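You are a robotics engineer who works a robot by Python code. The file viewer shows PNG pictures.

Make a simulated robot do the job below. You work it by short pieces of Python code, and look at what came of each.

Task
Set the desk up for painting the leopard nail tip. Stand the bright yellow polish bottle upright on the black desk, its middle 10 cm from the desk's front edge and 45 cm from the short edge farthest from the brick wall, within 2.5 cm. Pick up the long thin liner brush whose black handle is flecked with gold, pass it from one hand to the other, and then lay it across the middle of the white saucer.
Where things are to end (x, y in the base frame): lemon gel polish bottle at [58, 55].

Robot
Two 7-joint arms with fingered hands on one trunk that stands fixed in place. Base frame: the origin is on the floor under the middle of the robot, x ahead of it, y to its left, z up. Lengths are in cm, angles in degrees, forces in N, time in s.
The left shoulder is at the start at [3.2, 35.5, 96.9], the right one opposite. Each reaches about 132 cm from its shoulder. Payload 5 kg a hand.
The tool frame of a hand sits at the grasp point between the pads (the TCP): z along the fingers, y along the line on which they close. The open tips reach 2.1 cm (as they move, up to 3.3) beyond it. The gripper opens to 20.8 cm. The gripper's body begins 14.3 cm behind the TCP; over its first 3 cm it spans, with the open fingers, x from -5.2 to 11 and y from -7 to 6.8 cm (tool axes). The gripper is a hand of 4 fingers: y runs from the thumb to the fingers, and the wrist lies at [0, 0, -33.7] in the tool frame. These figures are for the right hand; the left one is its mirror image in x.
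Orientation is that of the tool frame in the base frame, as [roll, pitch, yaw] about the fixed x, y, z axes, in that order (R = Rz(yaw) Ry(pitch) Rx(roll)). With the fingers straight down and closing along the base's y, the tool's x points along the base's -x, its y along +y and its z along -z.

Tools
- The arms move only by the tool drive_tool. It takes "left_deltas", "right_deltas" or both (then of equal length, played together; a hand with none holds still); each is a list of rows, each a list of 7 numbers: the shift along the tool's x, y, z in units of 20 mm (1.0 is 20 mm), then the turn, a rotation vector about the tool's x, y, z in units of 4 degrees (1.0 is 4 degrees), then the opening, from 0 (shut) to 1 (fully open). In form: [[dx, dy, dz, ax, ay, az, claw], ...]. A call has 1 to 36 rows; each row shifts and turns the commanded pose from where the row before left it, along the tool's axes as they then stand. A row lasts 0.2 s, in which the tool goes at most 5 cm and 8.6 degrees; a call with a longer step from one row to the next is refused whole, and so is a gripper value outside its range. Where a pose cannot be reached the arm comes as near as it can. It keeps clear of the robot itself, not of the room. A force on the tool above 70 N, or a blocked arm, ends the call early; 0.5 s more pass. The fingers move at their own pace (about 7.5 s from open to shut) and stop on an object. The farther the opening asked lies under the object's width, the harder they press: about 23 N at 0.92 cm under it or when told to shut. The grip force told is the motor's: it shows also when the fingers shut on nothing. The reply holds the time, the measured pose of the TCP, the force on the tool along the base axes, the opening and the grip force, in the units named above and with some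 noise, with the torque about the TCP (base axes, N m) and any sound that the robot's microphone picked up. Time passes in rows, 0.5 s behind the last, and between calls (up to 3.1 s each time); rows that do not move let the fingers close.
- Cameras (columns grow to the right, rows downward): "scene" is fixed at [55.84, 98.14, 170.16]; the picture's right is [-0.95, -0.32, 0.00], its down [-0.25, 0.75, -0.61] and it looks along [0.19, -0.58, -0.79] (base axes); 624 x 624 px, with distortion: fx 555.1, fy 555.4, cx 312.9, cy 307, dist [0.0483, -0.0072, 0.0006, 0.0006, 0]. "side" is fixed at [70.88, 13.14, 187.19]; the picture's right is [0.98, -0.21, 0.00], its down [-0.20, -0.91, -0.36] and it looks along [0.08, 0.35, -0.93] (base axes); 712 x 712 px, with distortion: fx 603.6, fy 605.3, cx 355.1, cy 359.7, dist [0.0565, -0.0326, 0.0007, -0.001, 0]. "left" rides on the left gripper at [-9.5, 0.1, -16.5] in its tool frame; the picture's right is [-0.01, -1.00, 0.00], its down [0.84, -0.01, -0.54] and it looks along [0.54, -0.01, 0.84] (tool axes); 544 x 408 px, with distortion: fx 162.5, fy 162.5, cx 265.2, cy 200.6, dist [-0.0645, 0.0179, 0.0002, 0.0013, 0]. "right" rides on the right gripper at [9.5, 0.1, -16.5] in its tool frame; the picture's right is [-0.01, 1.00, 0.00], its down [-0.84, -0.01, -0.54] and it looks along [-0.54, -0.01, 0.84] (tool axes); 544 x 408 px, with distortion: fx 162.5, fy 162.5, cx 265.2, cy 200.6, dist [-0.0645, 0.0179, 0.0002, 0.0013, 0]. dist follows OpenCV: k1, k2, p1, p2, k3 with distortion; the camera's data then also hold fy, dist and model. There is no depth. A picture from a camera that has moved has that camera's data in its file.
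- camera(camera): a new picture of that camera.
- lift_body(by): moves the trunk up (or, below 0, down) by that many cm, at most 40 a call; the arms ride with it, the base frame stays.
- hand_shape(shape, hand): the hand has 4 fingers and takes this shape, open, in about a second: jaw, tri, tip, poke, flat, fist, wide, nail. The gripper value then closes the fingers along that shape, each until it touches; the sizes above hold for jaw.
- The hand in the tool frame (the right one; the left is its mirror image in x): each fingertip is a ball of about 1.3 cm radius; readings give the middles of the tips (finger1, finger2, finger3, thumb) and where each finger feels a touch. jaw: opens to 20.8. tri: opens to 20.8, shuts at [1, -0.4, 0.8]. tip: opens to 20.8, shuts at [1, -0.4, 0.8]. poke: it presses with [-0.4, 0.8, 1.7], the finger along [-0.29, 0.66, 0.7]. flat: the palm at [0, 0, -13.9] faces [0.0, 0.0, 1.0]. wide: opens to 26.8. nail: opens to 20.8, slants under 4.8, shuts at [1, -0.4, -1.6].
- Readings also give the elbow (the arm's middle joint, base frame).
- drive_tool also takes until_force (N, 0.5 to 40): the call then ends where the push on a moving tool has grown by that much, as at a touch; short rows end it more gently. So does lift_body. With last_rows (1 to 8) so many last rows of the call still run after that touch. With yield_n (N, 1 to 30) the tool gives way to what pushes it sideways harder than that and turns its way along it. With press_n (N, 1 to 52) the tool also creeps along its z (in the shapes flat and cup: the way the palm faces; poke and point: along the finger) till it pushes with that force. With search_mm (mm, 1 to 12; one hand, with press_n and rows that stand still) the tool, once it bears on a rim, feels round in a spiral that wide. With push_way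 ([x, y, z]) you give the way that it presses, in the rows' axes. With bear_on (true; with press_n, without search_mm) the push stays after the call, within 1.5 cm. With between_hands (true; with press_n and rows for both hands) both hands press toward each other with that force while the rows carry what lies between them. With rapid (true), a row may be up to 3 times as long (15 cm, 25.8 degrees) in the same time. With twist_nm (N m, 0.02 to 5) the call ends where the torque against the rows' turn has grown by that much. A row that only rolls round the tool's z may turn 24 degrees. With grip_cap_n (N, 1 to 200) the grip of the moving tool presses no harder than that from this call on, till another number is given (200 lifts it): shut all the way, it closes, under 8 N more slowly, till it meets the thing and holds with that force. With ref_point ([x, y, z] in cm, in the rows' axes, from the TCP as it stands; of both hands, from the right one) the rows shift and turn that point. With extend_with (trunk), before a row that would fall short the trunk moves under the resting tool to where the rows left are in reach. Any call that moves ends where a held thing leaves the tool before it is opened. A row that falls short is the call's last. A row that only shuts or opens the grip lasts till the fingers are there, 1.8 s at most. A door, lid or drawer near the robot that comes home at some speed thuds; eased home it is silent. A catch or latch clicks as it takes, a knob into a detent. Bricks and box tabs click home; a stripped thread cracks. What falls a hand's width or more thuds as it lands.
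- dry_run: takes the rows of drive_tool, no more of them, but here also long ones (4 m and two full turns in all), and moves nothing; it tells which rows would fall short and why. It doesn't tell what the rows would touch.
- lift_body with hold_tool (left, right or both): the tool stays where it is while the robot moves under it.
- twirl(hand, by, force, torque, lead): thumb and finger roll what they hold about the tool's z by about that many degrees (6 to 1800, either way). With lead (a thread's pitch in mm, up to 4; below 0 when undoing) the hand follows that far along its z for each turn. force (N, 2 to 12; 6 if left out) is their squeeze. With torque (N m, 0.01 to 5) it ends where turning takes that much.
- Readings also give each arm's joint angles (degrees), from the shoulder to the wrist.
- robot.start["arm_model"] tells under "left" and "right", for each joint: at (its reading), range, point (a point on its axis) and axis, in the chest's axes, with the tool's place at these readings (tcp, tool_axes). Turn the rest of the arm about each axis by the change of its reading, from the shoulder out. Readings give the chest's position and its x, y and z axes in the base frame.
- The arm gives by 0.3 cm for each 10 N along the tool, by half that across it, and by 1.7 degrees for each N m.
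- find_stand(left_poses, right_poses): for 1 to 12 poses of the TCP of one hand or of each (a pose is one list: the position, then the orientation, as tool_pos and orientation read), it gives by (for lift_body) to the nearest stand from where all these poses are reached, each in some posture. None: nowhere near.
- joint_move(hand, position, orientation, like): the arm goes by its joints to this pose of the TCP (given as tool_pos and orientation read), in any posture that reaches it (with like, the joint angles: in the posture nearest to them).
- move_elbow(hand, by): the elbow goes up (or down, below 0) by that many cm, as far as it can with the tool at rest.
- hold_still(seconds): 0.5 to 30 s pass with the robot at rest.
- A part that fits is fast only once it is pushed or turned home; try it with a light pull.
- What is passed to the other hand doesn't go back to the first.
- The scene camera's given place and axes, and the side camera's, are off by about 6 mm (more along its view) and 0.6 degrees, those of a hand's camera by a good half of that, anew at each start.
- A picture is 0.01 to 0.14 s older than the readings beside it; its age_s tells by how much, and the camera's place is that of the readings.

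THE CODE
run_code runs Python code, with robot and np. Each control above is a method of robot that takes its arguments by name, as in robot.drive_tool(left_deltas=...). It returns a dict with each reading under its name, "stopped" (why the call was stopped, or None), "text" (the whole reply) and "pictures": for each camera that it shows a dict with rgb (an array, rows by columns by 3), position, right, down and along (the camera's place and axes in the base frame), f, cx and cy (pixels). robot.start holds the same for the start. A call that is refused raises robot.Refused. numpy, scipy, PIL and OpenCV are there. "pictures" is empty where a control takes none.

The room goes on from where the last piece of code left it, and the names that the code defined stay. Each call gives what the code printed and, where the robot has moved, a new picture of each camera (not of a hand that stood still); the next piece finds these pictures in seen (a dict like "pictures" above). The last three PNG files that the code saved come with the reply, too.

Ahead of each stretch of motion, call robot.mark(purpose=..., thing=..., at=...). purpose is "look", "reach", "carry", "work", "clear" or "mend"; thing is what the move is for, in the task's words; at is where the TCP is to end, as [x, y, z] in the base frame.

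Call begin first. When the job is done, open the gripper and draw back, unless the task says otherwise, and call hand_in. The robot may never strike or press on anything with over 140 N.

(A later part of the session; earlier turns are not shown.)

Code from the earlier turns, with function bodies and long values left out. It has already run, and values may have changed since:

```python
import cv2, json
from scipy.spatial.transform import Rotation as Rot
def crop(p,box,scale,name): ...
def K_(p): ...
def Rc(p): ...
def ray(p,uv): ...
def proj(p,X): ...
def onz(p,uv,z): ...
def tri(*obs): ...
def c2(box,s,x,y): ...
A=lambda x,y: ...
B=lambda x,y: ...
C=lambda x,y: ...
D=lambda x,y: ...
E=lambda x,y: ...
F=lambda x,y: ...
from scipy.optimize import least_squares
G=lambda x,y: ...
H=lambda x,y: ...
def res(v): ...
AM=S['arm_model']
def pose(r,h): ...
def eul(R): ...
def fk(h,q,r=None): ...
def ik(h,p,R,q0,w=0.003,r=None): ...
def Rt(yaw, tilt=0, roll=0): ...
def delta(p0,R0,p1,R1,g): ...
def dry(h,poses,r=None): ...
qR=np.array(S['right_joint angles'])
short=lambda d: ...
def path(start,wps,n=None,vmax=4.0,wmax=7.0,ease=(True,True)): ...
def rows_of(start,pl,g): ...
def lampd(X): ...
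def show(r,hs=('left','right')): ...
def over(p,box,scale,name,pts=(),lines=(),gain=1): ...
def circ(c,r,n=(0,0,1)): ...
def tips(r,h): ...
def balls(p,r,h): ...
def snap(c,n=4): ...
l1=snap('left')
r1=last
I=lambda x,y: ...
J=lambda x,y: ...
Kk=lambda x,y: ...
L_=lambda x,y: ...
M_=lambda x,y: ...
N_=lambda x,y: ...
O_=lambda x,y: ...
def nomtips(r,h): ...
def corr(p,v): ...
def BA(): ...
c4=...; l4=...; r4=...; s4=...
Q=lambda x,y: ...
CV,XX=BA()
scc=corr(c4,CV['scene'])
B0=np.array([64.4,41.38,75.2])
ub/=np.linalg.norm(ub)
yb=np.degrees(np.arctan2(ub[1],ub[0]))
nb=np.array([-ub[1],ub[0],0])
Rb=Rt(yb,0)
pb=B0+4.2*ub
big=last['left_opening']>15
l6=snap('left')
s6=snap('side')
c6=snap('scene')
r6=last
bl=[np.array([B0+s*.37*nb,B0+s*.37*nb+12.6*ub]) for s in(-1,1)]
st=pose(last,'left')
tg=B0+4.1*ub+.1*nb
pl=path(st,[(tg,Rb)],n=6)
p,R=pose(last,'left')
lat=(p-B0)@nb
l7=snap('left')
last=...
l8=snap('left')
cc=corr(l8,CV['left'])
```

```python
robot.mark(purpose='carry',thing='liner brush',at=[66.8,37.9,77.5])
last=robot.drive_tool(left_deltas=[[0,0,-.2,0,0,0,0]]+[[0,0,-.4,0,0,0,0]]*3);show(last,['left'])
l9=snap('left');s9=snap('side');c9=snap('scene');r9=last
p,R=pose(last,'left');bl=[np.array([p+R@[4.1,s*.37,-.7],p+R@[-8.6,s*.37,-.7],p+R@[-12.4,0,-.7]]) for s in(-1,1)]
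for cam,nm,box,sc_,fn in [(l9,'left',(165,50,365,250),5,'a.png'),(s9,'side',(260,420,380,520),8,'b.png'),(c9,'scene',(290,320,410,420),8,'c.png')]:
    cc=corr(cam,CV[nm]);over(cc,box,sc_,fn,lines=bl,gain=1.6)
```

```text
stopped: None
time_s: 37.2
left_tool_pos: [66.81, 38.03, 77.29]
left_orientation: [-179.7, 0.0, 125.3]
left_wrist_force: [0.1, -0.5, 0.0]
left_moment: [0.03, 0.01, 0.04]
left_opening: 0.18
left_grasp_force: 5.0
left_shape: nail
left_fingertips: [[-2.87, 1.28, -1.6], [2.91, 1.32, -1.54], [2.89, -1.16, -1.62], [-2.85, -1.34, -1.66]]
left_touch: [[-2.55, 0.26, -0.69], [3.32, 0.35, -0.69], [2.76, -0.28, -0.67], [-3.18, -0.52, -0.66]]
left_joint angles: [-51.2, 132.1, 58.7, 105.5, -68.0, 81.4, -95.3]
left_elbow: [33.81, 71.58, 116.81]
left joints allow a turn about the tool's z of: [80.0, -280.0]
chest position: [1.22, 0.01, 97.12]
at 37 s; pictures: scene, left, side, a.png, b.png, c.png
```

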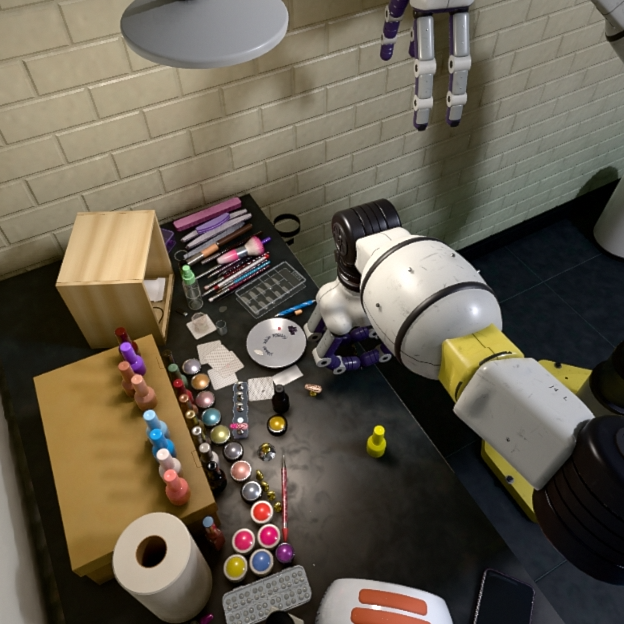

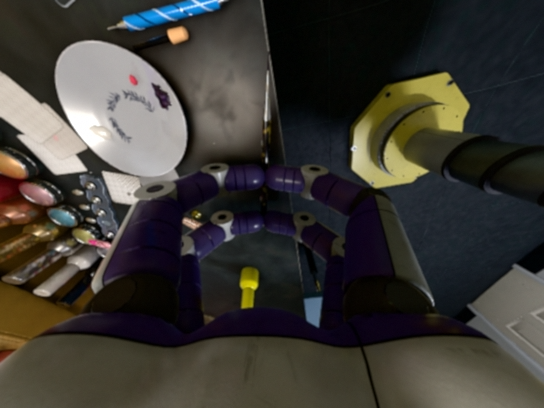

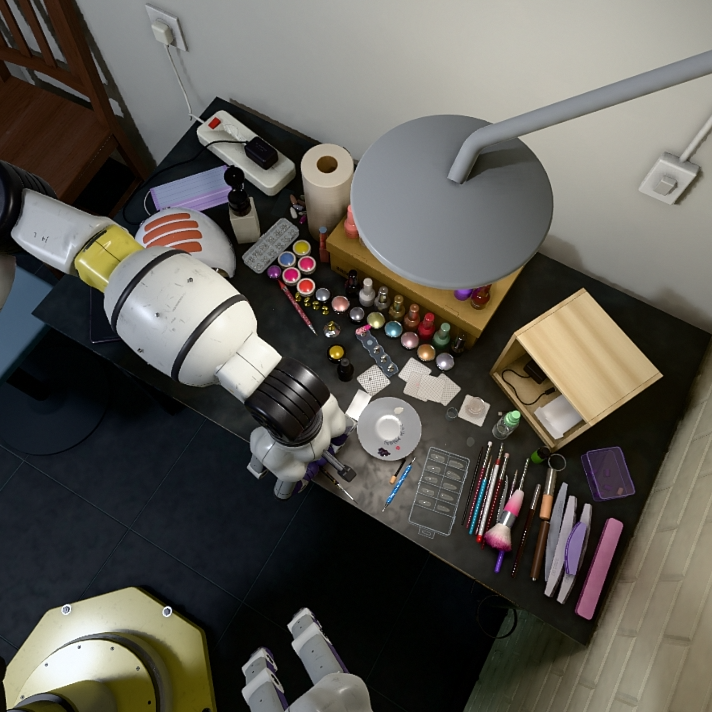

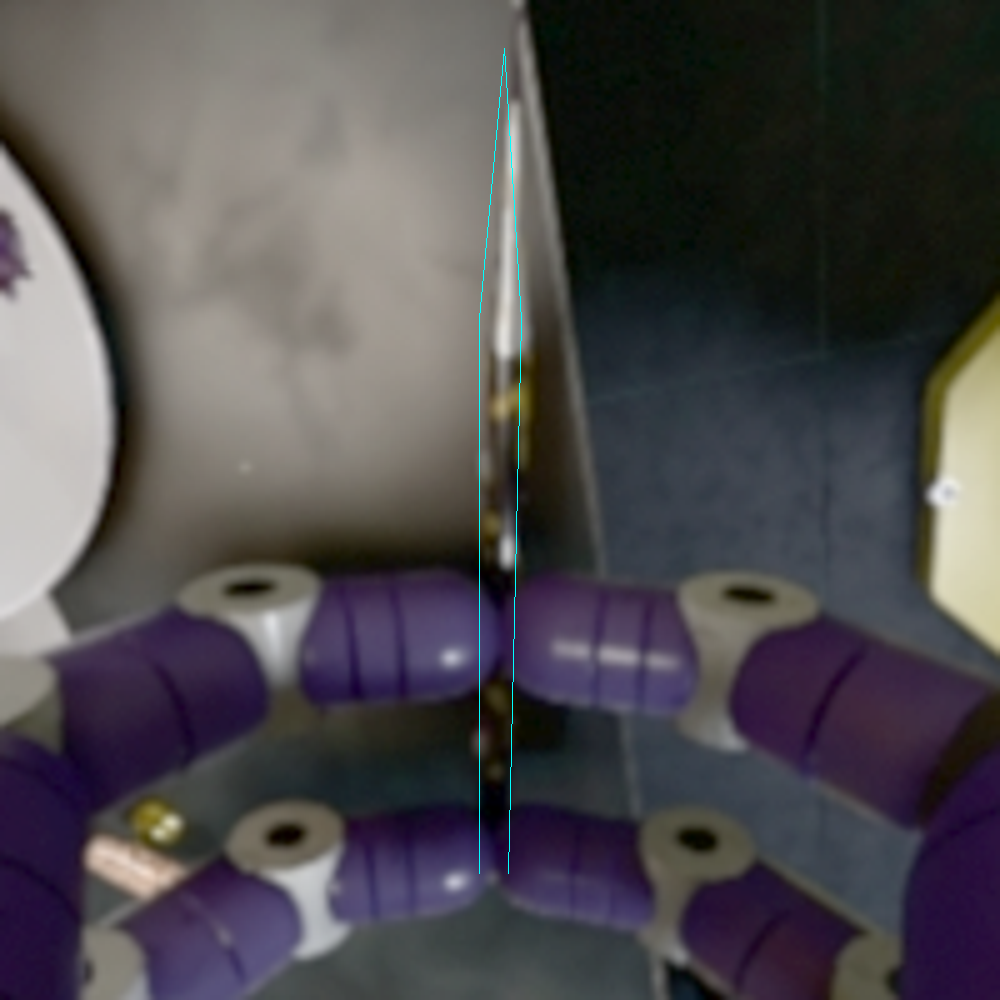

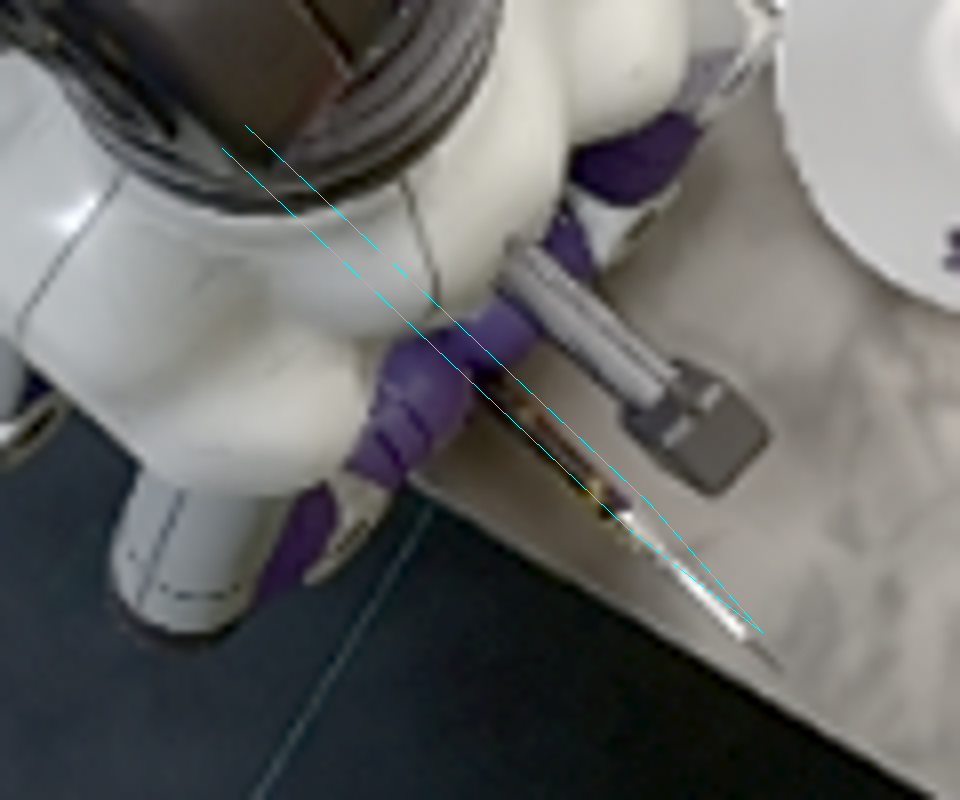

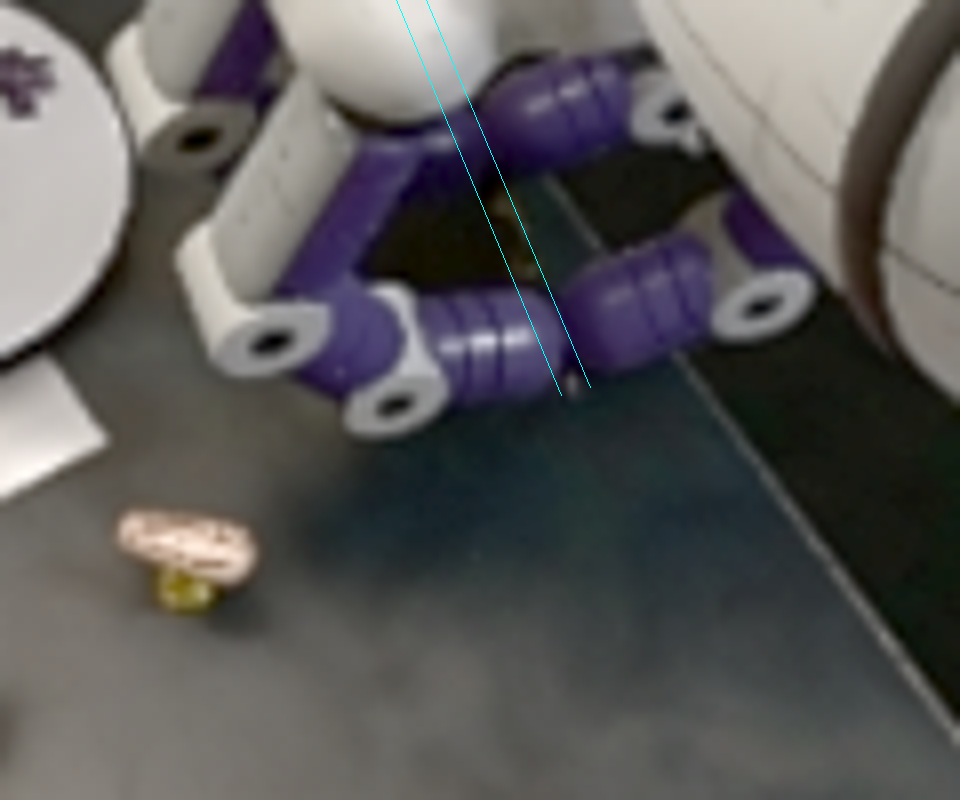

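```python
def tool_plane(cam,r,uv,x=-4.2,h='left'):
    p,R=pose(r,h);o,d=ray(cam,uv);o=R.T@(o-p);d=R.T@d;return o+d*(x-o[0])/d[0]
cl4=corr(l4,CV['left']);cl6=corr(l6,CV['left']);cl1=corr(l1,CV['left']);cs4=corr(s4,CV['side'])
print('jaw shut',tool_plane(cl4,r4,Q(292,521)),tool_plane(cl4,r4,Q(67,628)),tool_plane(cs4,r4,c2((180,300),7,567,345)),tool_plane(cs4,r4,c2((180,300),7,491,142)))
print('jaw 5.5',tool_plane(cl1,r1,I(5,296)),tool_plane(cl1,r1,(153,189)))
print('nail 2',tool_plane(cl6,r6,c2((185,110),6,108,348)),tool_plane(cl6,r6,(142,190)))
def seg(a,b,r,n): return [np.r_[np.array(a)+(np.array(b)-np.array(a))*t,r] for t in np.linspace(0,1,n)]
def handmodel(h,shape,op):
    S_=[];y=1.3+op/2;m=1 if h=='right' else -1
    for x in(-2.9,2.9):
        for s in(-1,1):
            if shape=='nail': J_=[(y,-1.6),(y+2.8,-2.6),(y+5.9,-5.6),(4.6,-14.3)]
            else: J_=[(y,.85),(y+2.2,-1.4),(y+4.3,-5.2),(4.6,-14.3)]
            J_=[(x,s*a,b) for a,b in J_]
            S_+=seg(J_[0],J_[1],1.35,4)+seg(J_[1],J_[2],1.5,4)+seg(J_[2],J_[3],1.6,6)+[np.r_[x*.8,s*3.8,-17,3.6]]
    S_+=seg((0,0,-19),(0,0,-28),5.5,3)+[np.r_[0,0,-33.7,7.5]]+seg((m*6,0,-17.5),(m*10,0,-17.5),2.2,3)
    return np.array(S_)
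def place(M,p,R): return np.c_[M[:,:3]@R.T+p,M[:,3]]
def clr(A_,B_): return (np.linalg.norm(A_[:,None,:3]-B_[None,:,:3],axis=2)-A_[:,None,3]-B_[None,:,3]).min()
def rel(th,ph,d,case,zo=1.0):
    th,ph=np.radians([th,ph]);e1=np.array([1.,0,0])*case;e3=np.array([0,np.sin(ph),-np.cos(ph)])
    z=np.sin(th)*e1-np.cos(th)*e3;x=-np.cos(th)*e1-np.sin(th)*e3;R=np.array([x,np.cross(z,x),z]).T
    return np.array([-2.9-d,-.12,-.58])-R@[2.9,0,zo],R
for case in(1,-1):
  for th in(30,35,45):
    for d in(3.5,4.2):
        print(case,th,d,[ (ph,round(float(min(clr(handmodel('left','nail',a),place(handmodel('right','jaw',b),*rel(th,ph,d,case))) for a,b in[(0,3),(0,.3),(2.5,.3)])),1)) for ph in(90,110,120,135,150,180)])
for tilt in (25,30,35):
  for yaw in (40,55,70):
      R=Rt(yaw,tilt);p=np.array([83,39.5,76.7])-R@[2.9,0,1]
      q,e=ik('right',p,R,qR);print(tilt,yaw,q,round(e,1),short(dry('right',[(p+[-10,-10,20],R),(p,R)]))[:90])
# saucer rim
ra=[A(436,440),A(597,285),A(758,440),A(597,604),A(482,331),A(712,332),A(712,556),A(482,557)]
def rimpts(cam,c,r0,r1,skip=()):
    g=cam['rgb'].astype(float).mean(2);from scipy.ndimage import map_coordinates as mc;out=[]
    for a in np.radians(np.arange(0,360,8)):
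        r=np.arange(r0,r1,.1);v=mc(g,[c[1]+r*np.sin(a),c[0]+r*np.cos(a)],order=1);gr=np.convolve(np.gradient(v),np.ones(9),'same');i=gr.argmin()
        if v[min(i+20,len(v)-1)]<110: out.append((c[0]+r[i]*np.cos(a),c[1]+r[i]*np.sin(a)))
    return out
RP=[(corr(s4,CV['side']),rimpts(s4,A(597,444),29,36)),(corr(c4,CV['scene']),rimpts(c4,B(339,435),23,33)),(cl4,rimpts(l4,Q(296,172),18,31))]
f=lambda v:np.array([np.linalg.norm(onz(c,u,v[2])[:2]-v[:2])-v[3] for c,U in RP for u in U])
s=least_squares(f,[83,39.5,76,6],loss='cauchy',f_scale=.1);print('saucer',s.x,np.median(np.abs(s.fun)));SC=s.x
over(l8,(0,10,190,200),5,'a.png');over(l6,(60,30,210,180),6,'b.png')
```

```text
jaw shut [-4.2   3.91 -1.44] [-4.2   6.29 -6.06] [-4.2   3.8  -1.27] [-4.2   6.05 -6.25]
jaw 5.5 [-4.2   6.17 -1.53] [-4.2   7.86 -6.68]
nail 2 [-4.2   5.61 -2.43] [-4.2   8.61 -6.75]
1 30 3.5 [(90, -2.5), (110, -2.4), (120, -1.5), (135, -0.3), (150, 0.6), (180, 1.1)]
1 30 4.2 [(90, -2.2), (110, -2.3), (120, -1.7), (135, -0.5), (150, 0.3), (180, 1.4)]
1 35 3.5 [(90, -2.4), (110, -2.1), (120, -1.2), (135, -0.1), (150, 0.8), (180, 1.1)]
1 35 4.2 [(90, -2.6), (110, -2.1), (120, -1.4), (135, -0.3), (150, 0.6), (180, 1.7)]
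1 45 3.5 [(90, -2.3), (110, -1.7), (120, -0.9), (135, 0.3), (150, 0.9), (180, 1.1)]
1 45 4.2 [(90, -2.2), (110, -1.8), (120, -1.0), (135, 0.3), (150, 1.3), (180, 1.8)]
-1 30 3.5 [(90, -2.6), (110, -2.7), (120, -1.8), (135, -0.9), (150, -0.1), (180, 0.8)]
-1 30 4.2 [(90, -2.9), (110, -2.1), (120, -1.4), (135, -0.5), (150, 0.5), (180, 1.5)]
-1 35 3.5 [(90, -2.1), (110, -3.0), (120, -2.1), (135, -1.2), (150, -0.3), (180, 0.8)]
-1 35 4.2 [(90, -2.7), (110, -2.5), (120, -1.9), (135, -0.9), (150, 0.2), (180, 1.3)]
-1 45 3.5 [(90, -2.2), (110, -2.4), (120, -2.8), (135, -1.9), (150, -0.8), (180, 0.5)]
-1 45 4.2 [(90, -2.1), (110, -2.8), (120, -2.8), (135, -1.7), (150, -0.4), (180, 1.0)]
25 40 [102.14 -23.   -90.01  40.73 -92.42  67.59 115.5 ] 2.7 right hand would fall short: row 1, 2 (row 1: the arm would meet the other arm; short by 9
25 55 [101.91 -23.   -90.    37.38 -84.93  66.39  96.16] 2.3 right hand would fall short: row 1, 2 (row 1: the arm would meet the other arm; short by 8
25 70 [101.55 -23.   -89.98  34.02 -77.34  66.75  76.69] 2.6 right hand would fall short: row 1, 2 (row 1: the arm would meet the other arm; short by 3
30 40 [101.9  -23.   -90.07  41.98 -95.23  65.61 117.63] 0.9 right hand would fall short: row 1, 2 (row 1: the arm would meet the other arm; short by 9
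30 55 [101.68 -23.   -90.09  37.51 -85.45  63.98  96.42] 0.4 right hand would fall short: row 1, 2 (row 1: the arm would meet the other arm; short by 7
30 70 [101.14 -23.   -89.95  33.03 -75.75  64.54  75.03] 0.7 right hand would fall short: row 1, 2 (row 1: the arm would meet the other arm; short by 1
35 40 [104.93 -20.68 -96.91  48.13 -92.44  58.96 123.26] 0.0 right hand would fall short: row 1, 2 (row 1: the arm would meet the other arm; short by 9
35 55 [102.04 -18.37 -92.48  46.71 -86.74  57.69 101.94] 0.0 right hand would fall short: row 1, 2 (row 1: the arm would meet the other arm; short by 7
35 70 [ 99.27 -19.13 -87.37  39.77 -79.4   60.67  77.63] 0.0 right hand would fall short: row 2 (row 2: the arm would meet the other arm; short by 22.7
saucer [83.02 39.57 76.21  6.15] 0.05462411559887137
at 37 s; pictures: scene, side, a.png, b.png
```

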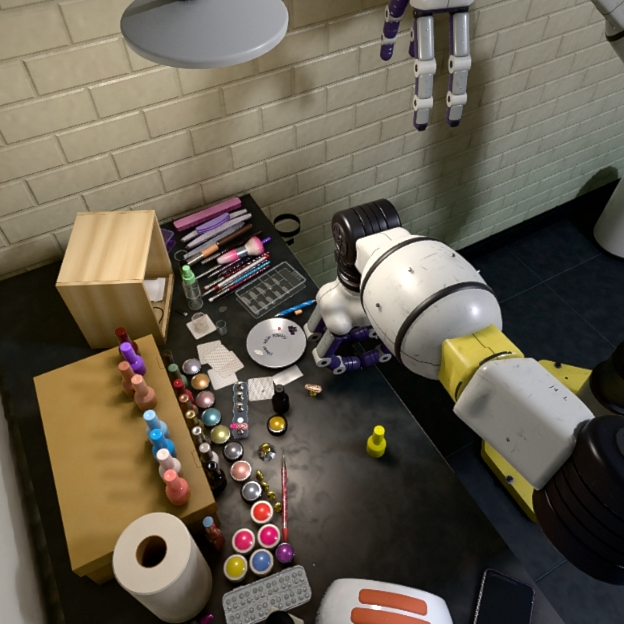

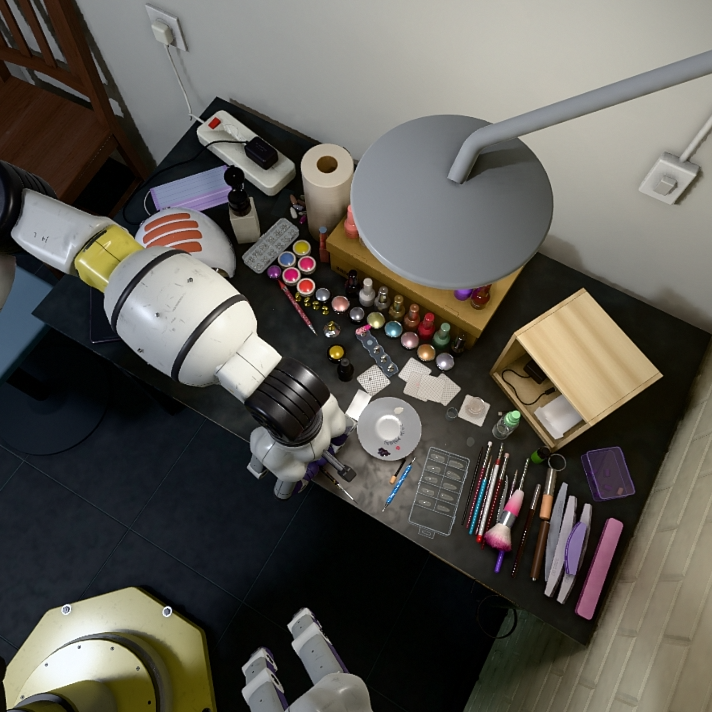

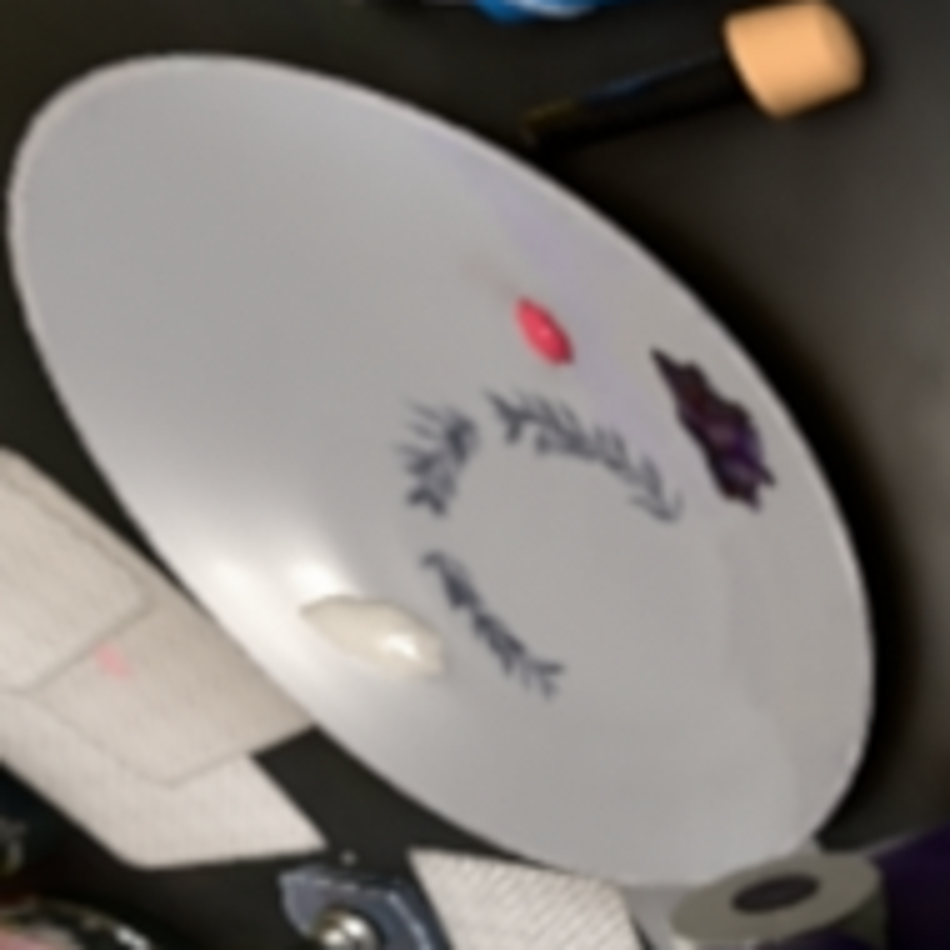

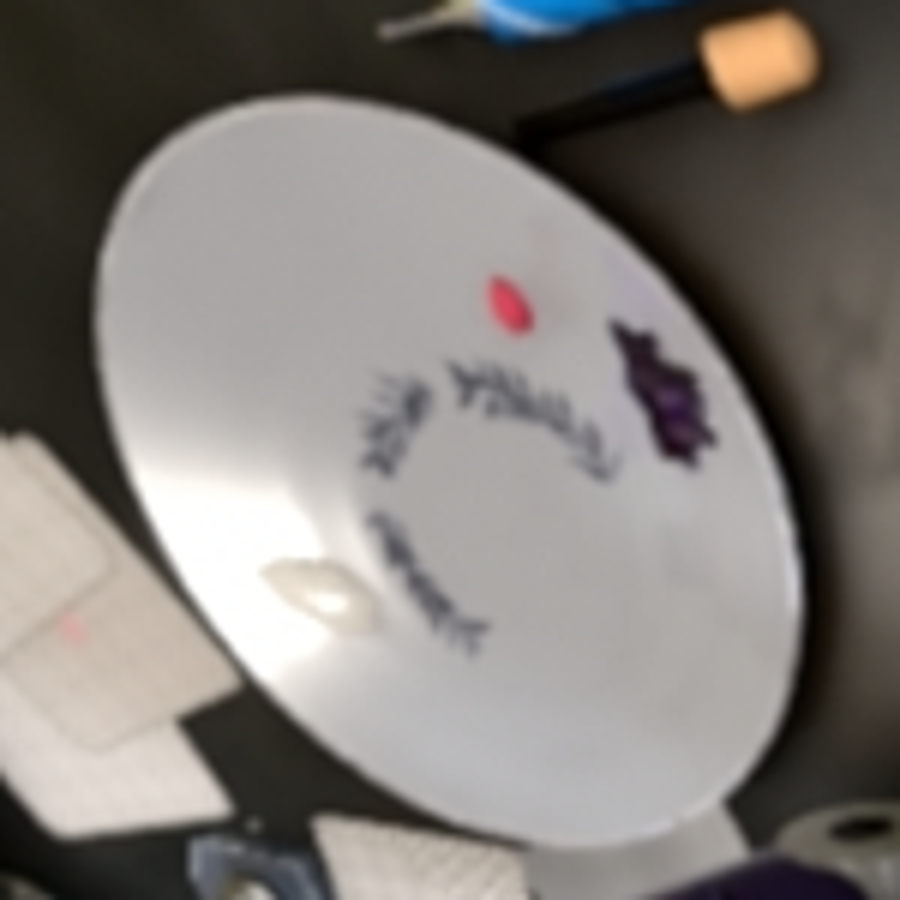

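```python
import time
PRE={h:(np.array(AM[h]['point']),np.array([np.array(a)/np.linalg.norm(a) for a in AM[h]['axis']]),np.array(AM[h]['at']),np.array(AM[h]['range']),np.array(AM[h]['tcp']),np.array(AM[h]['tool_axes']).T) for h in AM}
Cp=np.array(last['chest position']);Cr=np.array(last['chest axes']).T
def fkj(h,q):
    Pt,Ax,at,rg,tcp,TA=PRE[h];R=Cr.copy();t=Cp.copy();ps=np.zeros((7,3));ax=np.zeros((7,3));dq=np.radians(q-at)
    for i in range(7):
        ps[i]=R@Pt[i]+t;ax[i]=R@Ax[i];R=R@cv2.Rodrigues(Ax[i]*dq[i])[0];t=ps[i]-R@Pt[i]
    return R@tcp+t,R@TA,ps,ax
def step(h,q,p,R,it=3):
    rg=PRE[h][3]
    for k in range(it):
        a,b,ps,ax=fkj(h,q);e=np.r_[p-a,30*cv2.Rodrigues(R@b.T)[0][:,0]];Jm=np.r_[np.cross(ax,a-ps).T,30*ax.T]
        q=np.clip(q+np.degrees(Jm.T@np.linalg.solve(Jm@Jm.T+1*np.eye(6),e)),rg[:,0],rg[:,1])
    return q,np.linalg.norm(e),ps
def follow(h,q,a,b,n=7):
    rv=cv2.Rodrigues(a[1].T@b[1])[0][:,0];trav=0;mg=99;rg=PRE[h][3]
    for s in np.linspace(0,1,n+1)[1:]:
        q2,e,ps=step(h,q,a[0]+(b[0]-a[0])*s,a[1]@cv2.Rodrigues(rv*s)[0],2 if s<1 else 4);trav+=np.linalg.norm(q2-q);q=q2;mg=min(mg,(q-rg[:,0]).min(),(rg[:,1]-q).min())
    return q,trav,mg,ps
def arm(ps): return np.array([np.r_[ps[3]+(ps[5]-ps[3])*t,r] for t,r in[(0,9),(.3,7),(.55,9),(.7,9),(1,7)]])
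nd=np.array([.678,.735]);td=np.array([.735,-.678])
def envclr(M):
    n=M[:,:2]@nd;r=M[:,3];z=M[:,2]
    d1=np.hypot(np.maximum(69.85-n,0),np.maximum(z-76,0));d2=np.hypot(np.maximum(78-n,0),np.maximum(z-84,0));d3=np.hypot(np.maximum(105-n,0),np.maximum(z-98,0))
    return min((np.minimum(np.minimum(d1,d2),d3)-r).min(),(80-M[:,:2]@td-r).min())
ML=handmodel('left','nail',0);MR=handmodel('right','jaw',3)
L0=pose(last,'left');R0=pose(last,'right');qL=np.array(last['left_joint angles']);qR=np.array(last['right_joint angles'])
Rlay=Rt(60,40);play=np.array([82,37.7,77])-Rlay@[2.9,0,1]
def ev(v,case):
    pL=np.array(v[:3]);RL=Rt(*v[3:6]);pr,Rr=rel(40,v[6],3.6,case);pR=pL+RL@pr;RR=RL@Rr
    if RR[:2,2]@[.5,.86]<.4: return None
    q1,t1,m1,ps1=follow('left',qL,L0,(pL,RL));q2,t2,m2,ps2=follow('right',qR,R0,(pR,RR));q3,t3,m3,_=follow('right',q2,(pR,RR),(play,Rlay))
    c=envclr(np.r_[place(ML,pL,RL),place(MR,pR,RR),arm(ps1),arm(ps2)])
    cost=t1+t2+t3+3*(v[2]-90)+20*max(0,5-c)+15*max(0,4-min(m1,m2,m3))+4*max(0,76-pL[:2]@nd)
    return cost,case,np.array(v),np.array([t1,t2,t3,m1,m2,m3,c]),q1,q2,q3,RR[:,2],RR[:,0]
rng=np.random.default_rng(0);lo=np.array([55,25,88,-130,35,-130,168]);hi=np.array([82,50,108,-10,120,130,192]);t0=time.time();best={}
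for case in(1,-1):
    out=[x for x in(ev(lo+(hi-lo)*rng.random(7),case) for i in range(500)) if x];out.sort(key=lambda x:x[0]);res_=[]
    for b in out[:3]:
        for i in range(200):
            x=ev(np.clip(b[2]+(hi-lo)*rng.normal(size=7)*.08*(1-i/230),lo,hi),case)
            if x and x[0]<b[0]: b=x
        res_.append(b);print(*b,sep='\n  ')
    best[case]=res_
print(time.time()-t0)
```

```text
274.30575873637713
  1
  [ 71.22  37.3   92.92 -28.78  56.7   73.22 168.71]
  [76.27 88.43 99.63 13.81  4.23 12.3   5.09]
  [ -44.84  101.67   63.88  130.19 -100.2    45.13 -131.38]
  [ 73.57  -2.73 -60.    52.52 -30.19  68.23 124.12]
  [102.85 -10.7  -95.01  59.08 -85.8   49.86 102.16]
  [-0.43  0.89  0.14]
  [-0.78 -0.45  0.43]
278.42771287294323
  1
  [ 69.42  38.41  93.81 -26.02  65.5   73.11 170.96]
  [87.56 82.8  93.83  7.41  4.1  12.31  5.15]
  [ -43.55   94.99   60.87  136.59 -114.27   40.33 -121.91]
  [ 77.37  -3.67 -61.57  51.93 -32.85  70.15 124.25]
  [102.66 -10.69 -94.69  59.08 -86.15  50.06 102.18]
  [-0.48  0.88  0.04]
  [-0.81 -0.45  0.38]
270.48740516888483
  1
  [ 74.28  34.59  94.5  -29.57  64.48  71.98 169.01]
  [81.57 79.41 94.88 14.    3.98 12.3   5.34]
  [ -47.65  103.63   63.01  130.   -111.47   36.05 -121.86]
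  [ 79.47  -1.93 -61.05  48.05 -32.57  72.69 124.19]
  [102.82 -10.7  -94.95  59.08 -85.86  49.9  102.16]
  [-0.44  0.9   0.02]
  [-0.83 -0.41  0.38]
280.661181930364
  -1
  [ 75.18  37.51  97.55 -51.35  83.27 -96.3  192.  ]
  [102.5   94.59  60.9    4.96   8.17  12.4    5.12]
  [-61.04  97.12  67.21 115.8  -19.46  20.67 -60.92]
  [ 83.55  -5.25 -64.02  54.66 -55.45  42.27 125.6 ]
  [101.14 -10.6  -92.19  59.08 -88.92  51.68 102.27]
  [ 0.    0.99 -0.14]
  [-1.    0.01  0.03]
310.1892124470715
  -1
  [ 65.38  50.   102.62 -44.74  91.01 -91.95 181.11]
  [105.44 103.19  63.71  13.93   5.76   6.94   5.06]
  [-52.07  76.73  66.94 121.81 -25.78  27.46 -59.64]
  [ 84.38 -17.24 -61.6   49.97 -54.71  39.48 122.3 ]
  [101.29 -10.6  -92.43  59.08 -88.65  51.52 102.26]
  [-0.09  0.99 -0.05]
  [-1.   -0.09  0.  ]
279.6213207859353
  -1
  [ 72.04  43.34  97.7  -49.8   85.42 -94.21 192.  ]
  [100.52  97.26  58.73   7.2    8.42  12.29   5.18]
  [-58.8   89.67  65.82 116.61 -17.81  24.86 -66.4 ]
  [ 84.44 -10.42 -64.51  52.16 -57.45  40.69 124.28]
  [101.14 -10.6  -92.18  59.08 -88.93  51.69 102.27]
  [-0.01  0.99 -0.15]
  [-1.   -0.02 -0.03]
12.17739987373352
at 37 s; pictures: none, as the robot has not moved
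```

```python
pLH=np.array([72.5,37,94.]);RLH=Rt(-29,62,73);PH=172;TH=40;DD=3.6
pr,Rr=rel(TH,PH,DD,1);pRH=pLH+RLH@pr;RRH=RLH@Rr;preR=pRH-4.5*RRH[:,2]
print(pRH,eul(RRH),RRH.T,RLH.T)
def mid(Ra,Rb_,s): return Ra@Rot.from_rotvec(s*Rot.from_matrix(Ra.T@Rb_).as_rotvec()).as_matrix()
N=30
plL=path(L0,[(L0[0]+[.3,0,4.5],mid(L0[1],RLH,.1)),(pLH,RLH)],n=N)
plR=path(R0,[(preR-9*RRH[:,2]+[-3,0,2],mid(R0[1],RRH,.8)),(preR,RRH)],n=N)
OBJ=np.array([[71,48.5,76.5,2.2],[77.3,52.3,80.5,1.8],[58,55,81.5,1.6],[103.7,34.9,85,1.8]])
q1=qL;q2=qR
for i,(a,b) in enumerate(zip(plL,plR)):
    q1,_,ps1=step('left',q1,*a);q2,_,ps2=step('right',q2,*b)
    A_=np.r_[place(ML,*a),arm(ps1)];B_=np.r_[place(handmodel('right','jaw',max(3,20.8-.55*i)),*b),arm(ps2)]
    if i%3==2: print(i,np.array([clr(A_,B_),clr(A_,OBJ),(A_[:,2]-A_[:,3]).min(),(B_[:,2]-B_[:,3]).min(),(80-B_[:,:2]@td-B_[:,3]).min(),min(lampd(x[:3])-x[3] for x in B_)]),q2.round())
rl=rows_of(L0,plL,0);rr=rows_of(R0,plR,.14)
print(robot.dry_run(left_deltas=rl+[[0]*7],right_deltas=rr+rows_of(plR[-1],[(pRH,RRH)],.14))['text'])
# brick wall: foot line on the floor, in the scene picture
print([onz(scc,u,0)[:2]@td for u in[(337,305),(470,247),(570,200)]])
```

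```text
[72.5  31.7  94.53] [  83.66  -24.9  -152.23] [[-0.8  -0.42  0.42]
 [ 0.42  0.1   0.9 ]
 [-0.42  0.9   0.1 ]] [[ 0.34  0.9  -0.26]
 [ 0.53  0.04  0.84]
 [ 0.77 -0.43 -0.47]]
2 [ 14.7    4.88  79.84 109.26  12.49  31.35] [125.   5. -82.  56. -61. 113. 124.]
5 [ 15.58   7.71  83.01 103.66   9.99  31.3 ] [119.   6. -80.  55. -58. 109. 125.]
8 [13.54  9.85 85.21 98.8   6.73 31.23] [114.   7. -78.  53. -54. 105. 126.]
11 [13.9  11.51 86.89 94.77  3.27 31.73] [108.   8. -76.  51. -50. 101. 127.]
14 [14.56 12.81 88.12 91.39  0.36 32.7 ] [102.   8. -73.  50. -46.  96. 127.]
17 [15.86 13.62 89.02 88.57 -1.32 34.01] [ 97.   7. -71.  50. -42.  91. 127.]
20 [13.23 13.81 89.58 86.04 -1.51 35.5 ] [ 91.   6. -68.  49. -39.  86. 127.]
23 [10.62 13.59 89.28 82.56 -0.1  36.51] [ 85.   5. -65.  50. -35.  80. 127.]
26 [ 7.42 12.93 88.64 77.5   3.24 37.41] [ 79.   2. -62.  51. -31.  74. 125.]
29 [ 5.41 12.16 88.2  75.03  5.52 38.27] [ 76.   0. -60.  51. -30.  71. 124.]
every row is in reach
left fingertips at the last pose, as now bent (base frame): [[70.9, 35.1, 96.7], [72.9, 40.3, 95.3], [71.6, 40.2, 93.1], [69.4, 35.0, 94.5]]
right fingertips at the last pose, as now bent (base frame): [[74.7, 32.4, 106.3], [79.3, 34.9, 103.8], [69.5, 32.6, 82.9], [64.9, 30.1, 85.3]]
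[np.float64(86.52076981342394), np.float64(86.1765156571565), np.float64(87.5923652570798)]
at 37 s; pictures: scene, side
```

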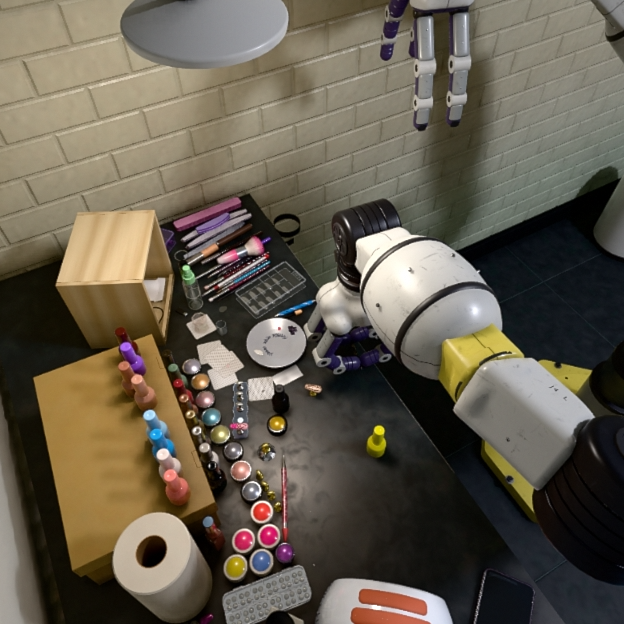

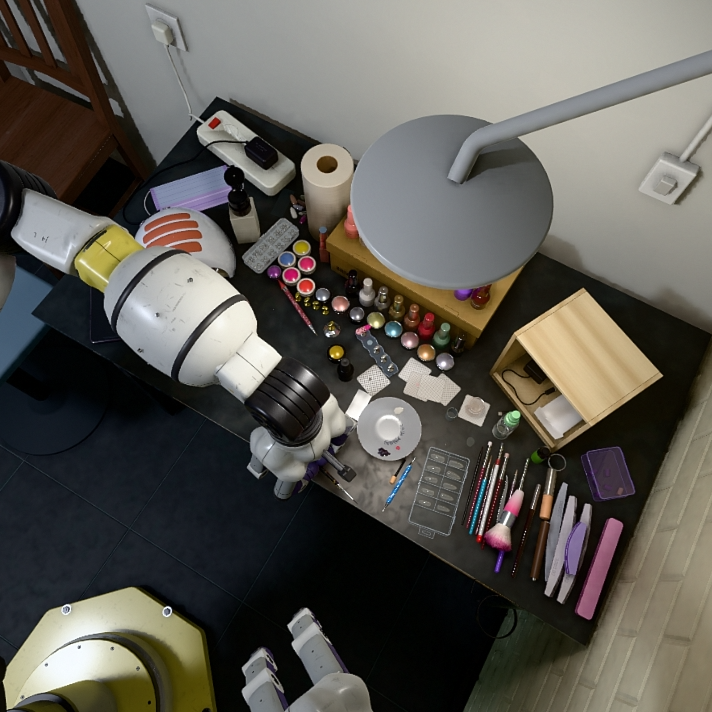

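```python
for z in(0,5,10): print(z,[round(onz(scc,u,z)[:2]@td,1) for u in[(337,305),(470,247)]],[round(onz(cl4,u,z)[:2]@td,1) for u in[Q(690,340),Q(990,321)]])
def wristpath(a,b,n,bulge=np.zeros(3),Lw=33.7):
    k=np.arange(n);w=np.minimum(1,np.minimum((k+1)/4,(n-k)/6));ss=np.cumsum(w)/w.sum();wa=a[0]-Lw*a[1][:,2];wb=b[0]-Lw*b[1][:,2];out=[]
    for s in ss:
        R=mid(a[1],b[1],s);out.append((wa+(wb-wa)*s+Lw*R[:,2]+4*s*(1-s)*np.array(bulge),R))
    return out
pLH=np.array([71,38,94.5]);RLH=Rt(-38,62,71)
pRH=pLH+RLH@pr;RRH=RLH@Rr;preR=pRH-4.5*RRH[:,2];print(pRH,RRH.T)
plL=path(L0,[(L0[0]+[.3,0,4.5],mid(L0[1],RLH,.1)),(pLH,RLH)],n=N)
plR=wristpath(R0,(preR,RRH),N,bulge=[-3,-2,5])
q1=qL;q2=qR
for i,(a,b) in enumerate(zip(plL,plR)):
    q1,_,ps1=step('left',q1,*a);q2,_,ps2=step('right',q2,*b)
    BR=place(np.array(seg((4,0,-.6),(-13.3,-.2,-.6),.4,15)),*a)
    A_=np.r_[place(ML,*a),arm(ps1),BR];B_=np.r_[place(handmodel('right','jaw',max(3,20.8-.55*i)),*b),arm(ps2)]
    if i%3==2 or i==0: print(i,np.array([clr(A_,B_),clr(A_,OBJ),(A_[:,2]-A_[:,3]).min(),(B_[:,2]-B_[:,3]).min(),(80-B_[:,:2]@td-B_[:,3]).min()]),q1.round(),q2.round())
rl=rows_of(L0,plL,0);rr=rows_of(R0,plR,.14)
print(short(robot.dry_run(left_deltas=rl+[[0]*7],right_deltas=rr+rows_of(plR[-1],[(pRH,RRH)],.14))))
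```

```text
0 [np.float64(86.5), np.float64(86.2)] [np.float64(88.7), np.float64(88.5)]
5 [np.float64(83.2), np.float64(82.9)] [np.float64(84.4), np.float64(84.2)]
10 [np.float64(79.9), np.float64(79.6)] [np.float64(80.1), np.float64(79.9)]
[70.27 32.77 95.17] [[-0.85 -0.3   0.44]
 [ 0.45  0.06  0.89]
 [-0.29  0.95  0.08]]
0 [ 15.26   3.52  77.89 111.76  13.  ] [-51. 132.  59. 106. -68.  81. -96.] [127.   4. -83.  58. -63. 115. 124.]
2 [ 13.8    4.93  79.9  109.2   12.24] [-49. 130.  60. 107. -69.  81. -97.] [125.   6. -81.  61. -60. 112. 129.]
5 [ 11.57   7.73  83.09 103.83   8.98] [ -46.  127.   62.  111.  -72.   79. -100.] [120.   8. -78.  68. -55. 104. 137.]
8 [ 9.31  9.86 85.33 99.56  6.3 ] [ -44.  123.   63.  115.  -76.   76. -104.] [115.  11. -76.  73. -51.  95. 143.]
11 [ 5.34 11.15 87.09 96.33  4.2 ] [ -43.  119.   64.  118.  -79.   72. -109.] [109.  12. -74.  77. -49.  85. 147.]
14 [ 3.13 12.41 88.38 93.68  2.73] [ -42.  115.   66.  121.  -83.   68. -114.] [103.  13. -73.  80. -47.  76. 149.]
17 [ 4.14 13.55 89.34 91.45  2.02] [ -43.  110.   66.  124.  -85.   63. -120.] [ 96.  13. -71.  81. -46.  68. 149.]
20 [ 4.7  13.57 89.95 85.79  2.24] [ -43.  106.   67.  125.  -87.   57. -127.] [ 89.  13. -69.  80. -43.  60. 146.]
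23 [ 3.22 13.11 89.73 79.1   3.66] [ -45.  102.   67.  127.  -88.   50. -135.] [ 81.  11. -66.  77. -41.  56. 141.]
26 [ 2.71 12.63 89.11 73.61  5.93] [ -47.   99.   67.  127.  -87.   42. -145.] [ 74.   8. -62.  73. -38.  54. 136.]
29 [ 3.4  12.22 88.68 71.56  7.12] [ -48.   97.   66.  127.  -86.   38. -152.] [ 72.   7. -60.  70. -36.  54. 133.]
every row is in reach
at 37 s; pictures: scene, side
```

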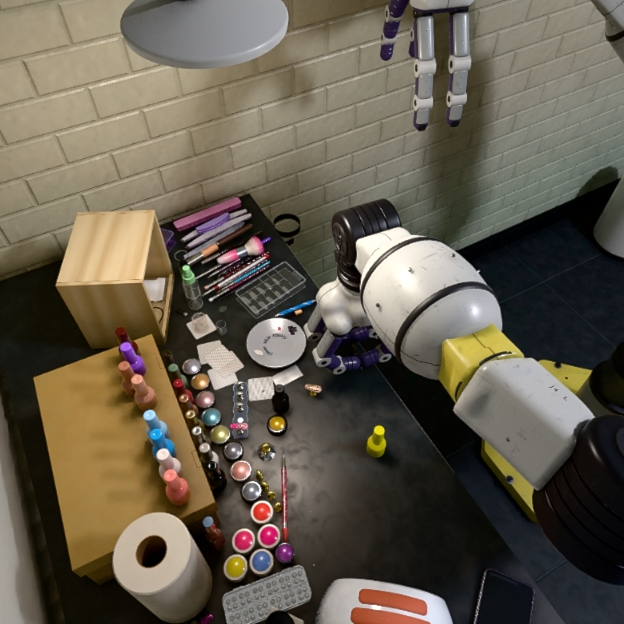

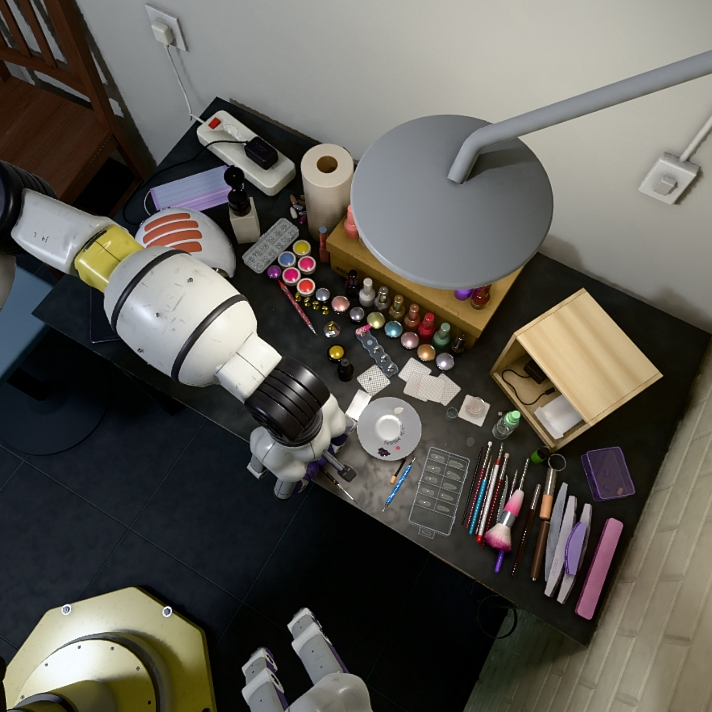

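```python
MRs=[handmodel('right','jaw',max(3,20.8-.55*i)) for i in range(36)];BRm=np.array(seg((4,0,-.6),(-13.3,-.2,-.6),.4,15))
def plan(v,case,n=32,nl=22,sub=2,verbose=False):
    pL=np.array(v[:3]);RL=Rt(*v[3:6]);pr,Rr=rel(40,v[6],3.6,case);pR=pL+RL@pr;RR=RL@Rr;pre=pR-4.5*RR[:,2]
    k=np.arange(nl);w=np.minimum(1,np.minimum((k+1)/4,(nl-k)/4));ss=np.r_[np.cumsum(w)/w.sum(),np.ones(n-nl)]
    rv=cv2.Rodrigues(L0[1].T@RL)[0][:,0]
    A1=[(L0[0]+(pL-L0[0])*np.array([s**1.3,s**1.3,1-(1-s)**2]),L0[1]@cv2.Rodrigues(rv*s)[0]) for s in ss]
    B1=wristpath(R0,(pre,RR),n,bulge=v[7:10]);q1=qL;q2=qR;tv=0;mg=99;cm=99;cw=99;co=99
    for i in range(sub-1,n,sub):
        a,b=A1[i],B1[i];q1n,_,ps1=step('left',q1,*a,2);q2n,_,ps2=step('right',q2,*b,2);tv+=np.linalg.norm(q1n-q1)+np.linalg.norm(q2n-q2);q1,q2=q1n,q2n
        if i>5: mg=min(mg,*[min((q-PRE[h][3][:,0]).min(),(PRE[h][3][:,1]-q).min()) for h,q in(('left',q1),('right',q2))])
        A_=np.r_[place(ML,*a),arm(ps1),place(BRm,*a)];B_=np.r_[place(MRs[i],*b),arm(ps2)]
        c1_=clr(A_,B_);c2_=(80-B_[:,:2]@td-B_[:,3]).min();c3_=min(clr(A_,OBJ),clr(B_,OBJ))
        cm=min(cm,c1_+(0 if i<n-6 else 2.5));cw=min(cw,c2_);co=min(co,c3_+(2 if i<6 else 0))
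        if verbose: print(i,np.array([c1_,c2_,c3_]),q1.round(),q2.round())
    ce=envclr(np.r_[A_,B_]);q2,_,_=step('right',q2,pR,RR);q3,t3,m3,_=follow('right',q2,(pR,RR),(play,Rlay),4);mg=min(mg,m3,q2[1]+23)
    cost=tv+t3+3*(v[2]-90)+20*(max(0,5-ce)+max(0,5.5-cm)+max(0,8-cw)+max(0,5-co))+15*max(0,6-mg)+4*max(0,76-pL[:2]@nd)
    return cost,case,np.array(v),np.array([tv,t3,mg,cm,cw,co,ce]),q1,q2,RR[:,2],A1,B1,(pL,RL),(pR,RR)
lo=np.array([55,25,88,-130,35,-130,170,-15,-15,-15]);hi=np.array([82,52,108,-10,120,130,190,15,15,15]);t0=time.time();best={}
for case,v in[(1,[68,43,95,-36,65,72,172,5,0,5]),(-1,[71,44,98,-50,85,-94,185,5,0,5])]:
    b=plan(np.array(v,float),case)
    for i in range(450):
        x=plan(np.clip(b[2]+np.array([2,2,1.5,5,5,6,3,2,2,2])*rng.normal(size=10)*(1-i/520)*(rng.random(10)<.5),lo,hi),case)
        if x[0]<b[0]: b=x
    best[case]=b;print(*b[:7],sep='\n  ')
print(time.time()-t0)
```

```text
281.29018790636366
  1
  [ 68.04  42.1   97.29 -28.98  80.47  69.07 170.     4.11  -4.95   6.69]
  [181.01  78.17   6.18   5.49   9.     6.27   5.39]
  [ -44.34   83.11   58.54  137.34 -118.25   24.44 -125.93]
  [ 88.1   -5.09 -66.04  53.72 -40.9   67.4  130.42]
  [-0.43  0.87 -0.22]
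301.2029056907859
  -1
  [ 74.65  41.33  97.45 -47.7   84.74 -92.69 190.     6.39  -6.17   3.62]
  [196.51  61.32   6.92   4.45   8.58   5.81   5.07]
  [-59.08  93.17  65.17 116.83 -19.84  19.44 -65.17]
  [ 83.24 -11.75 -60.85  45.51 -51.94  45.75 115.18]
  [-0.05  0.99 -0.09]
17.746704816818237
at 37 s; pictures: none, as the robot has not moved
```

```python
vv=np.array([69,42,97,-29,78,69,171,4.1,-5,6.7]);b=plan(vv,1,verbose=True);print(b[3])
plL,plR,(pLH,RLH),(pRH,RRH)=b[7:]
rl=rows_of(L0,plL,0);rr=rows_of(R0,plR,.14)
d=robot.dry_run(left_deltas=rl+[[0]*7],right_deltas=rr+rows_of(plR[-1],[(pRH,RRH)],.14));print(short(d))
if 'every row' in d['text'] and b[3][3]>4 and b[3][4]>7:
    robot.mark(purpose='carry',thing='liner brush',at=[float(x) for x in pLH])
    last=robot.drive_tool(left_deltas=rl,right_deltas=rr);show(last)
    print(pLH,eul(RLH),plR[-1][0],eul(RRH))
```

```text
1 [14.99 13.    4.25] [-50. 130.  59. 108. -70.  80. -96.] [127.   4. -83.  57. -62. 115. 124.]
3 [14.78 13.16  6.64] [-46. 127.  60. 112. -74.  78. -96.] [125.   4. -81.  55. -60. 113. 125.]
5 [15.42 12.45  9.44] [-43. 122.  62. 117. -78.  75. -98.] [123.   4. -80.  54. -58. 111. 126.]
7 [14.05 11.77 11.22] [ -41.  118.   63.  122.  -83.   72. -100.] [120.   4. -79.  53. -56. 108. 128.]
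9 [14.2  11.14 12.76] [ -39.  113.   64.  126.  -89.   68. -102.] [118.   4. -77.  52. -54. 106. 129.]
11 [14.78 10.54 13.84] [ -39.  107.   64.  130.  -94.   63. -106.] [115.   4. -76.  52. -52. 103. 131.]
13 [12.26  9.97 13.23] [ -39.  101.   64.  133. -100.   57. -110.] [113.   3. -75.  52. -50. 100. 132.]
15 [10.6   9.22 12.5 ] [ -40.   96.   64.  135. -105.   50. -114.] [110.   3. -73.  52. -48.  96. 133.]
17 [ 9.86  8.69 11.71] [ -42.   91.   63.  136. -110.   41. -120.] [107.   3. -72.  52. -46.  92. 134.]
19 [ 9.25  8.38 10.69] [ -44.   87.   61.  136. -114.   31. -125.] [104.   2. -71.  52. -45.  88. 134.]
21 [ 8.03  8.32 10.14] [ -45.   85.   59.  136. -115.   26. -127.] [101.   2. -69.  52. -43.  84. 134.]
23 [ 6.47  8.51 10.14] [ -45.   85.   59.  136. -115.   26. -127.] [ 97.   1. -68.  53. -42.  80. 134.]
25 [ 5.11  8.97 10.14] [ -45.   85.   59.  136. -115.   26. -127.] [ 94.  -0. -67.  53. -41.  77. 133.]
27 [ 4.03  9.66 10.14] [ -45.   85.   59.  136. -115.   26. -127.] [ 90.  -2. -66.  52. -40.  73. 131.]
29 [ 3.48 10.28 10.14] [ -45.   85.   59.  136. -115.   26. -127.] [ 88.  -3. -65.  52. -39.  72. 130.]
31 [ 3.02 10.58 10.14] [ -45.   85.   59.  136. -115.   26. -127.] [ 87.  -3. -64.  51. -38.  71. 129.]
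[178.18  81.73   6.53   5.11   8.32   6.25   5.24]
every row is in reach
stopped: None
time_s: 44.1
left_tool_pos: [68.91, 41.99, 97.13]
left_orientation: [102.4, 20.3, 65.1]
left_wrist_force: [-0.6, 0.2, 0.1]
left_moment: [0.06, 0.01, 0.01]
left_opening: 0.09
left_grasp_force: 4.6
left_shape: nail
left_fingertips: [[-2.87, 1.28, -1.6], [2.91, 1.32, -1.54], [2.89, -1.16, -1.62], [-2.8, -1.29, -1.61]]
left_touch: [[-2.46, 0.29, -0.67], [3.24, 0.34, -0.8], [2.66, -0.26, -0.77], [-2.99, -0.38, -0.74]]
left_joint angles: [-42.5, 84.9, 57.5, 135.9, -114.0, 26.2, -128.8]
left_elbow: [3.56, 86.55, 94.47]
right_tool_pos: [70.89, 33.1, 99.26]
right_orientation: [100.8, -17.8, -156.9]
right_wrist_force: [-0.2, -0.2, -0.1]
right_moment: [0.07, 0.02, -0.06]
right_opening: 3.01
right_grasp_force: 0.0
right_shape: tip
right_fingertips: [[2.9, 2.74, 0.79], [-2.87, 2.72, 0.73], [-2.89, -2.74, 0.79], [2.91, -2.74, 0.79]]
right_joint angles: [89.6, -1.9, -70.4, 51.6, -31.7, 68.8, 126.9]
right_elbow: [53.96, -30.33, 95.32]
left joints allow a turn about the tool's z of: [40.0, -300.0]
right joints allow a turn about the tool's z of: [50.0, -310.0]
chest position: [1.2, 0.01, 97.12]
[69. 42. 97.] [102.83  20.52  65.56] [70.9  32.95 99.37] [ 100.75  -17.98 -156.84]
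at 44 s; pictures: scene, right, left, side
```

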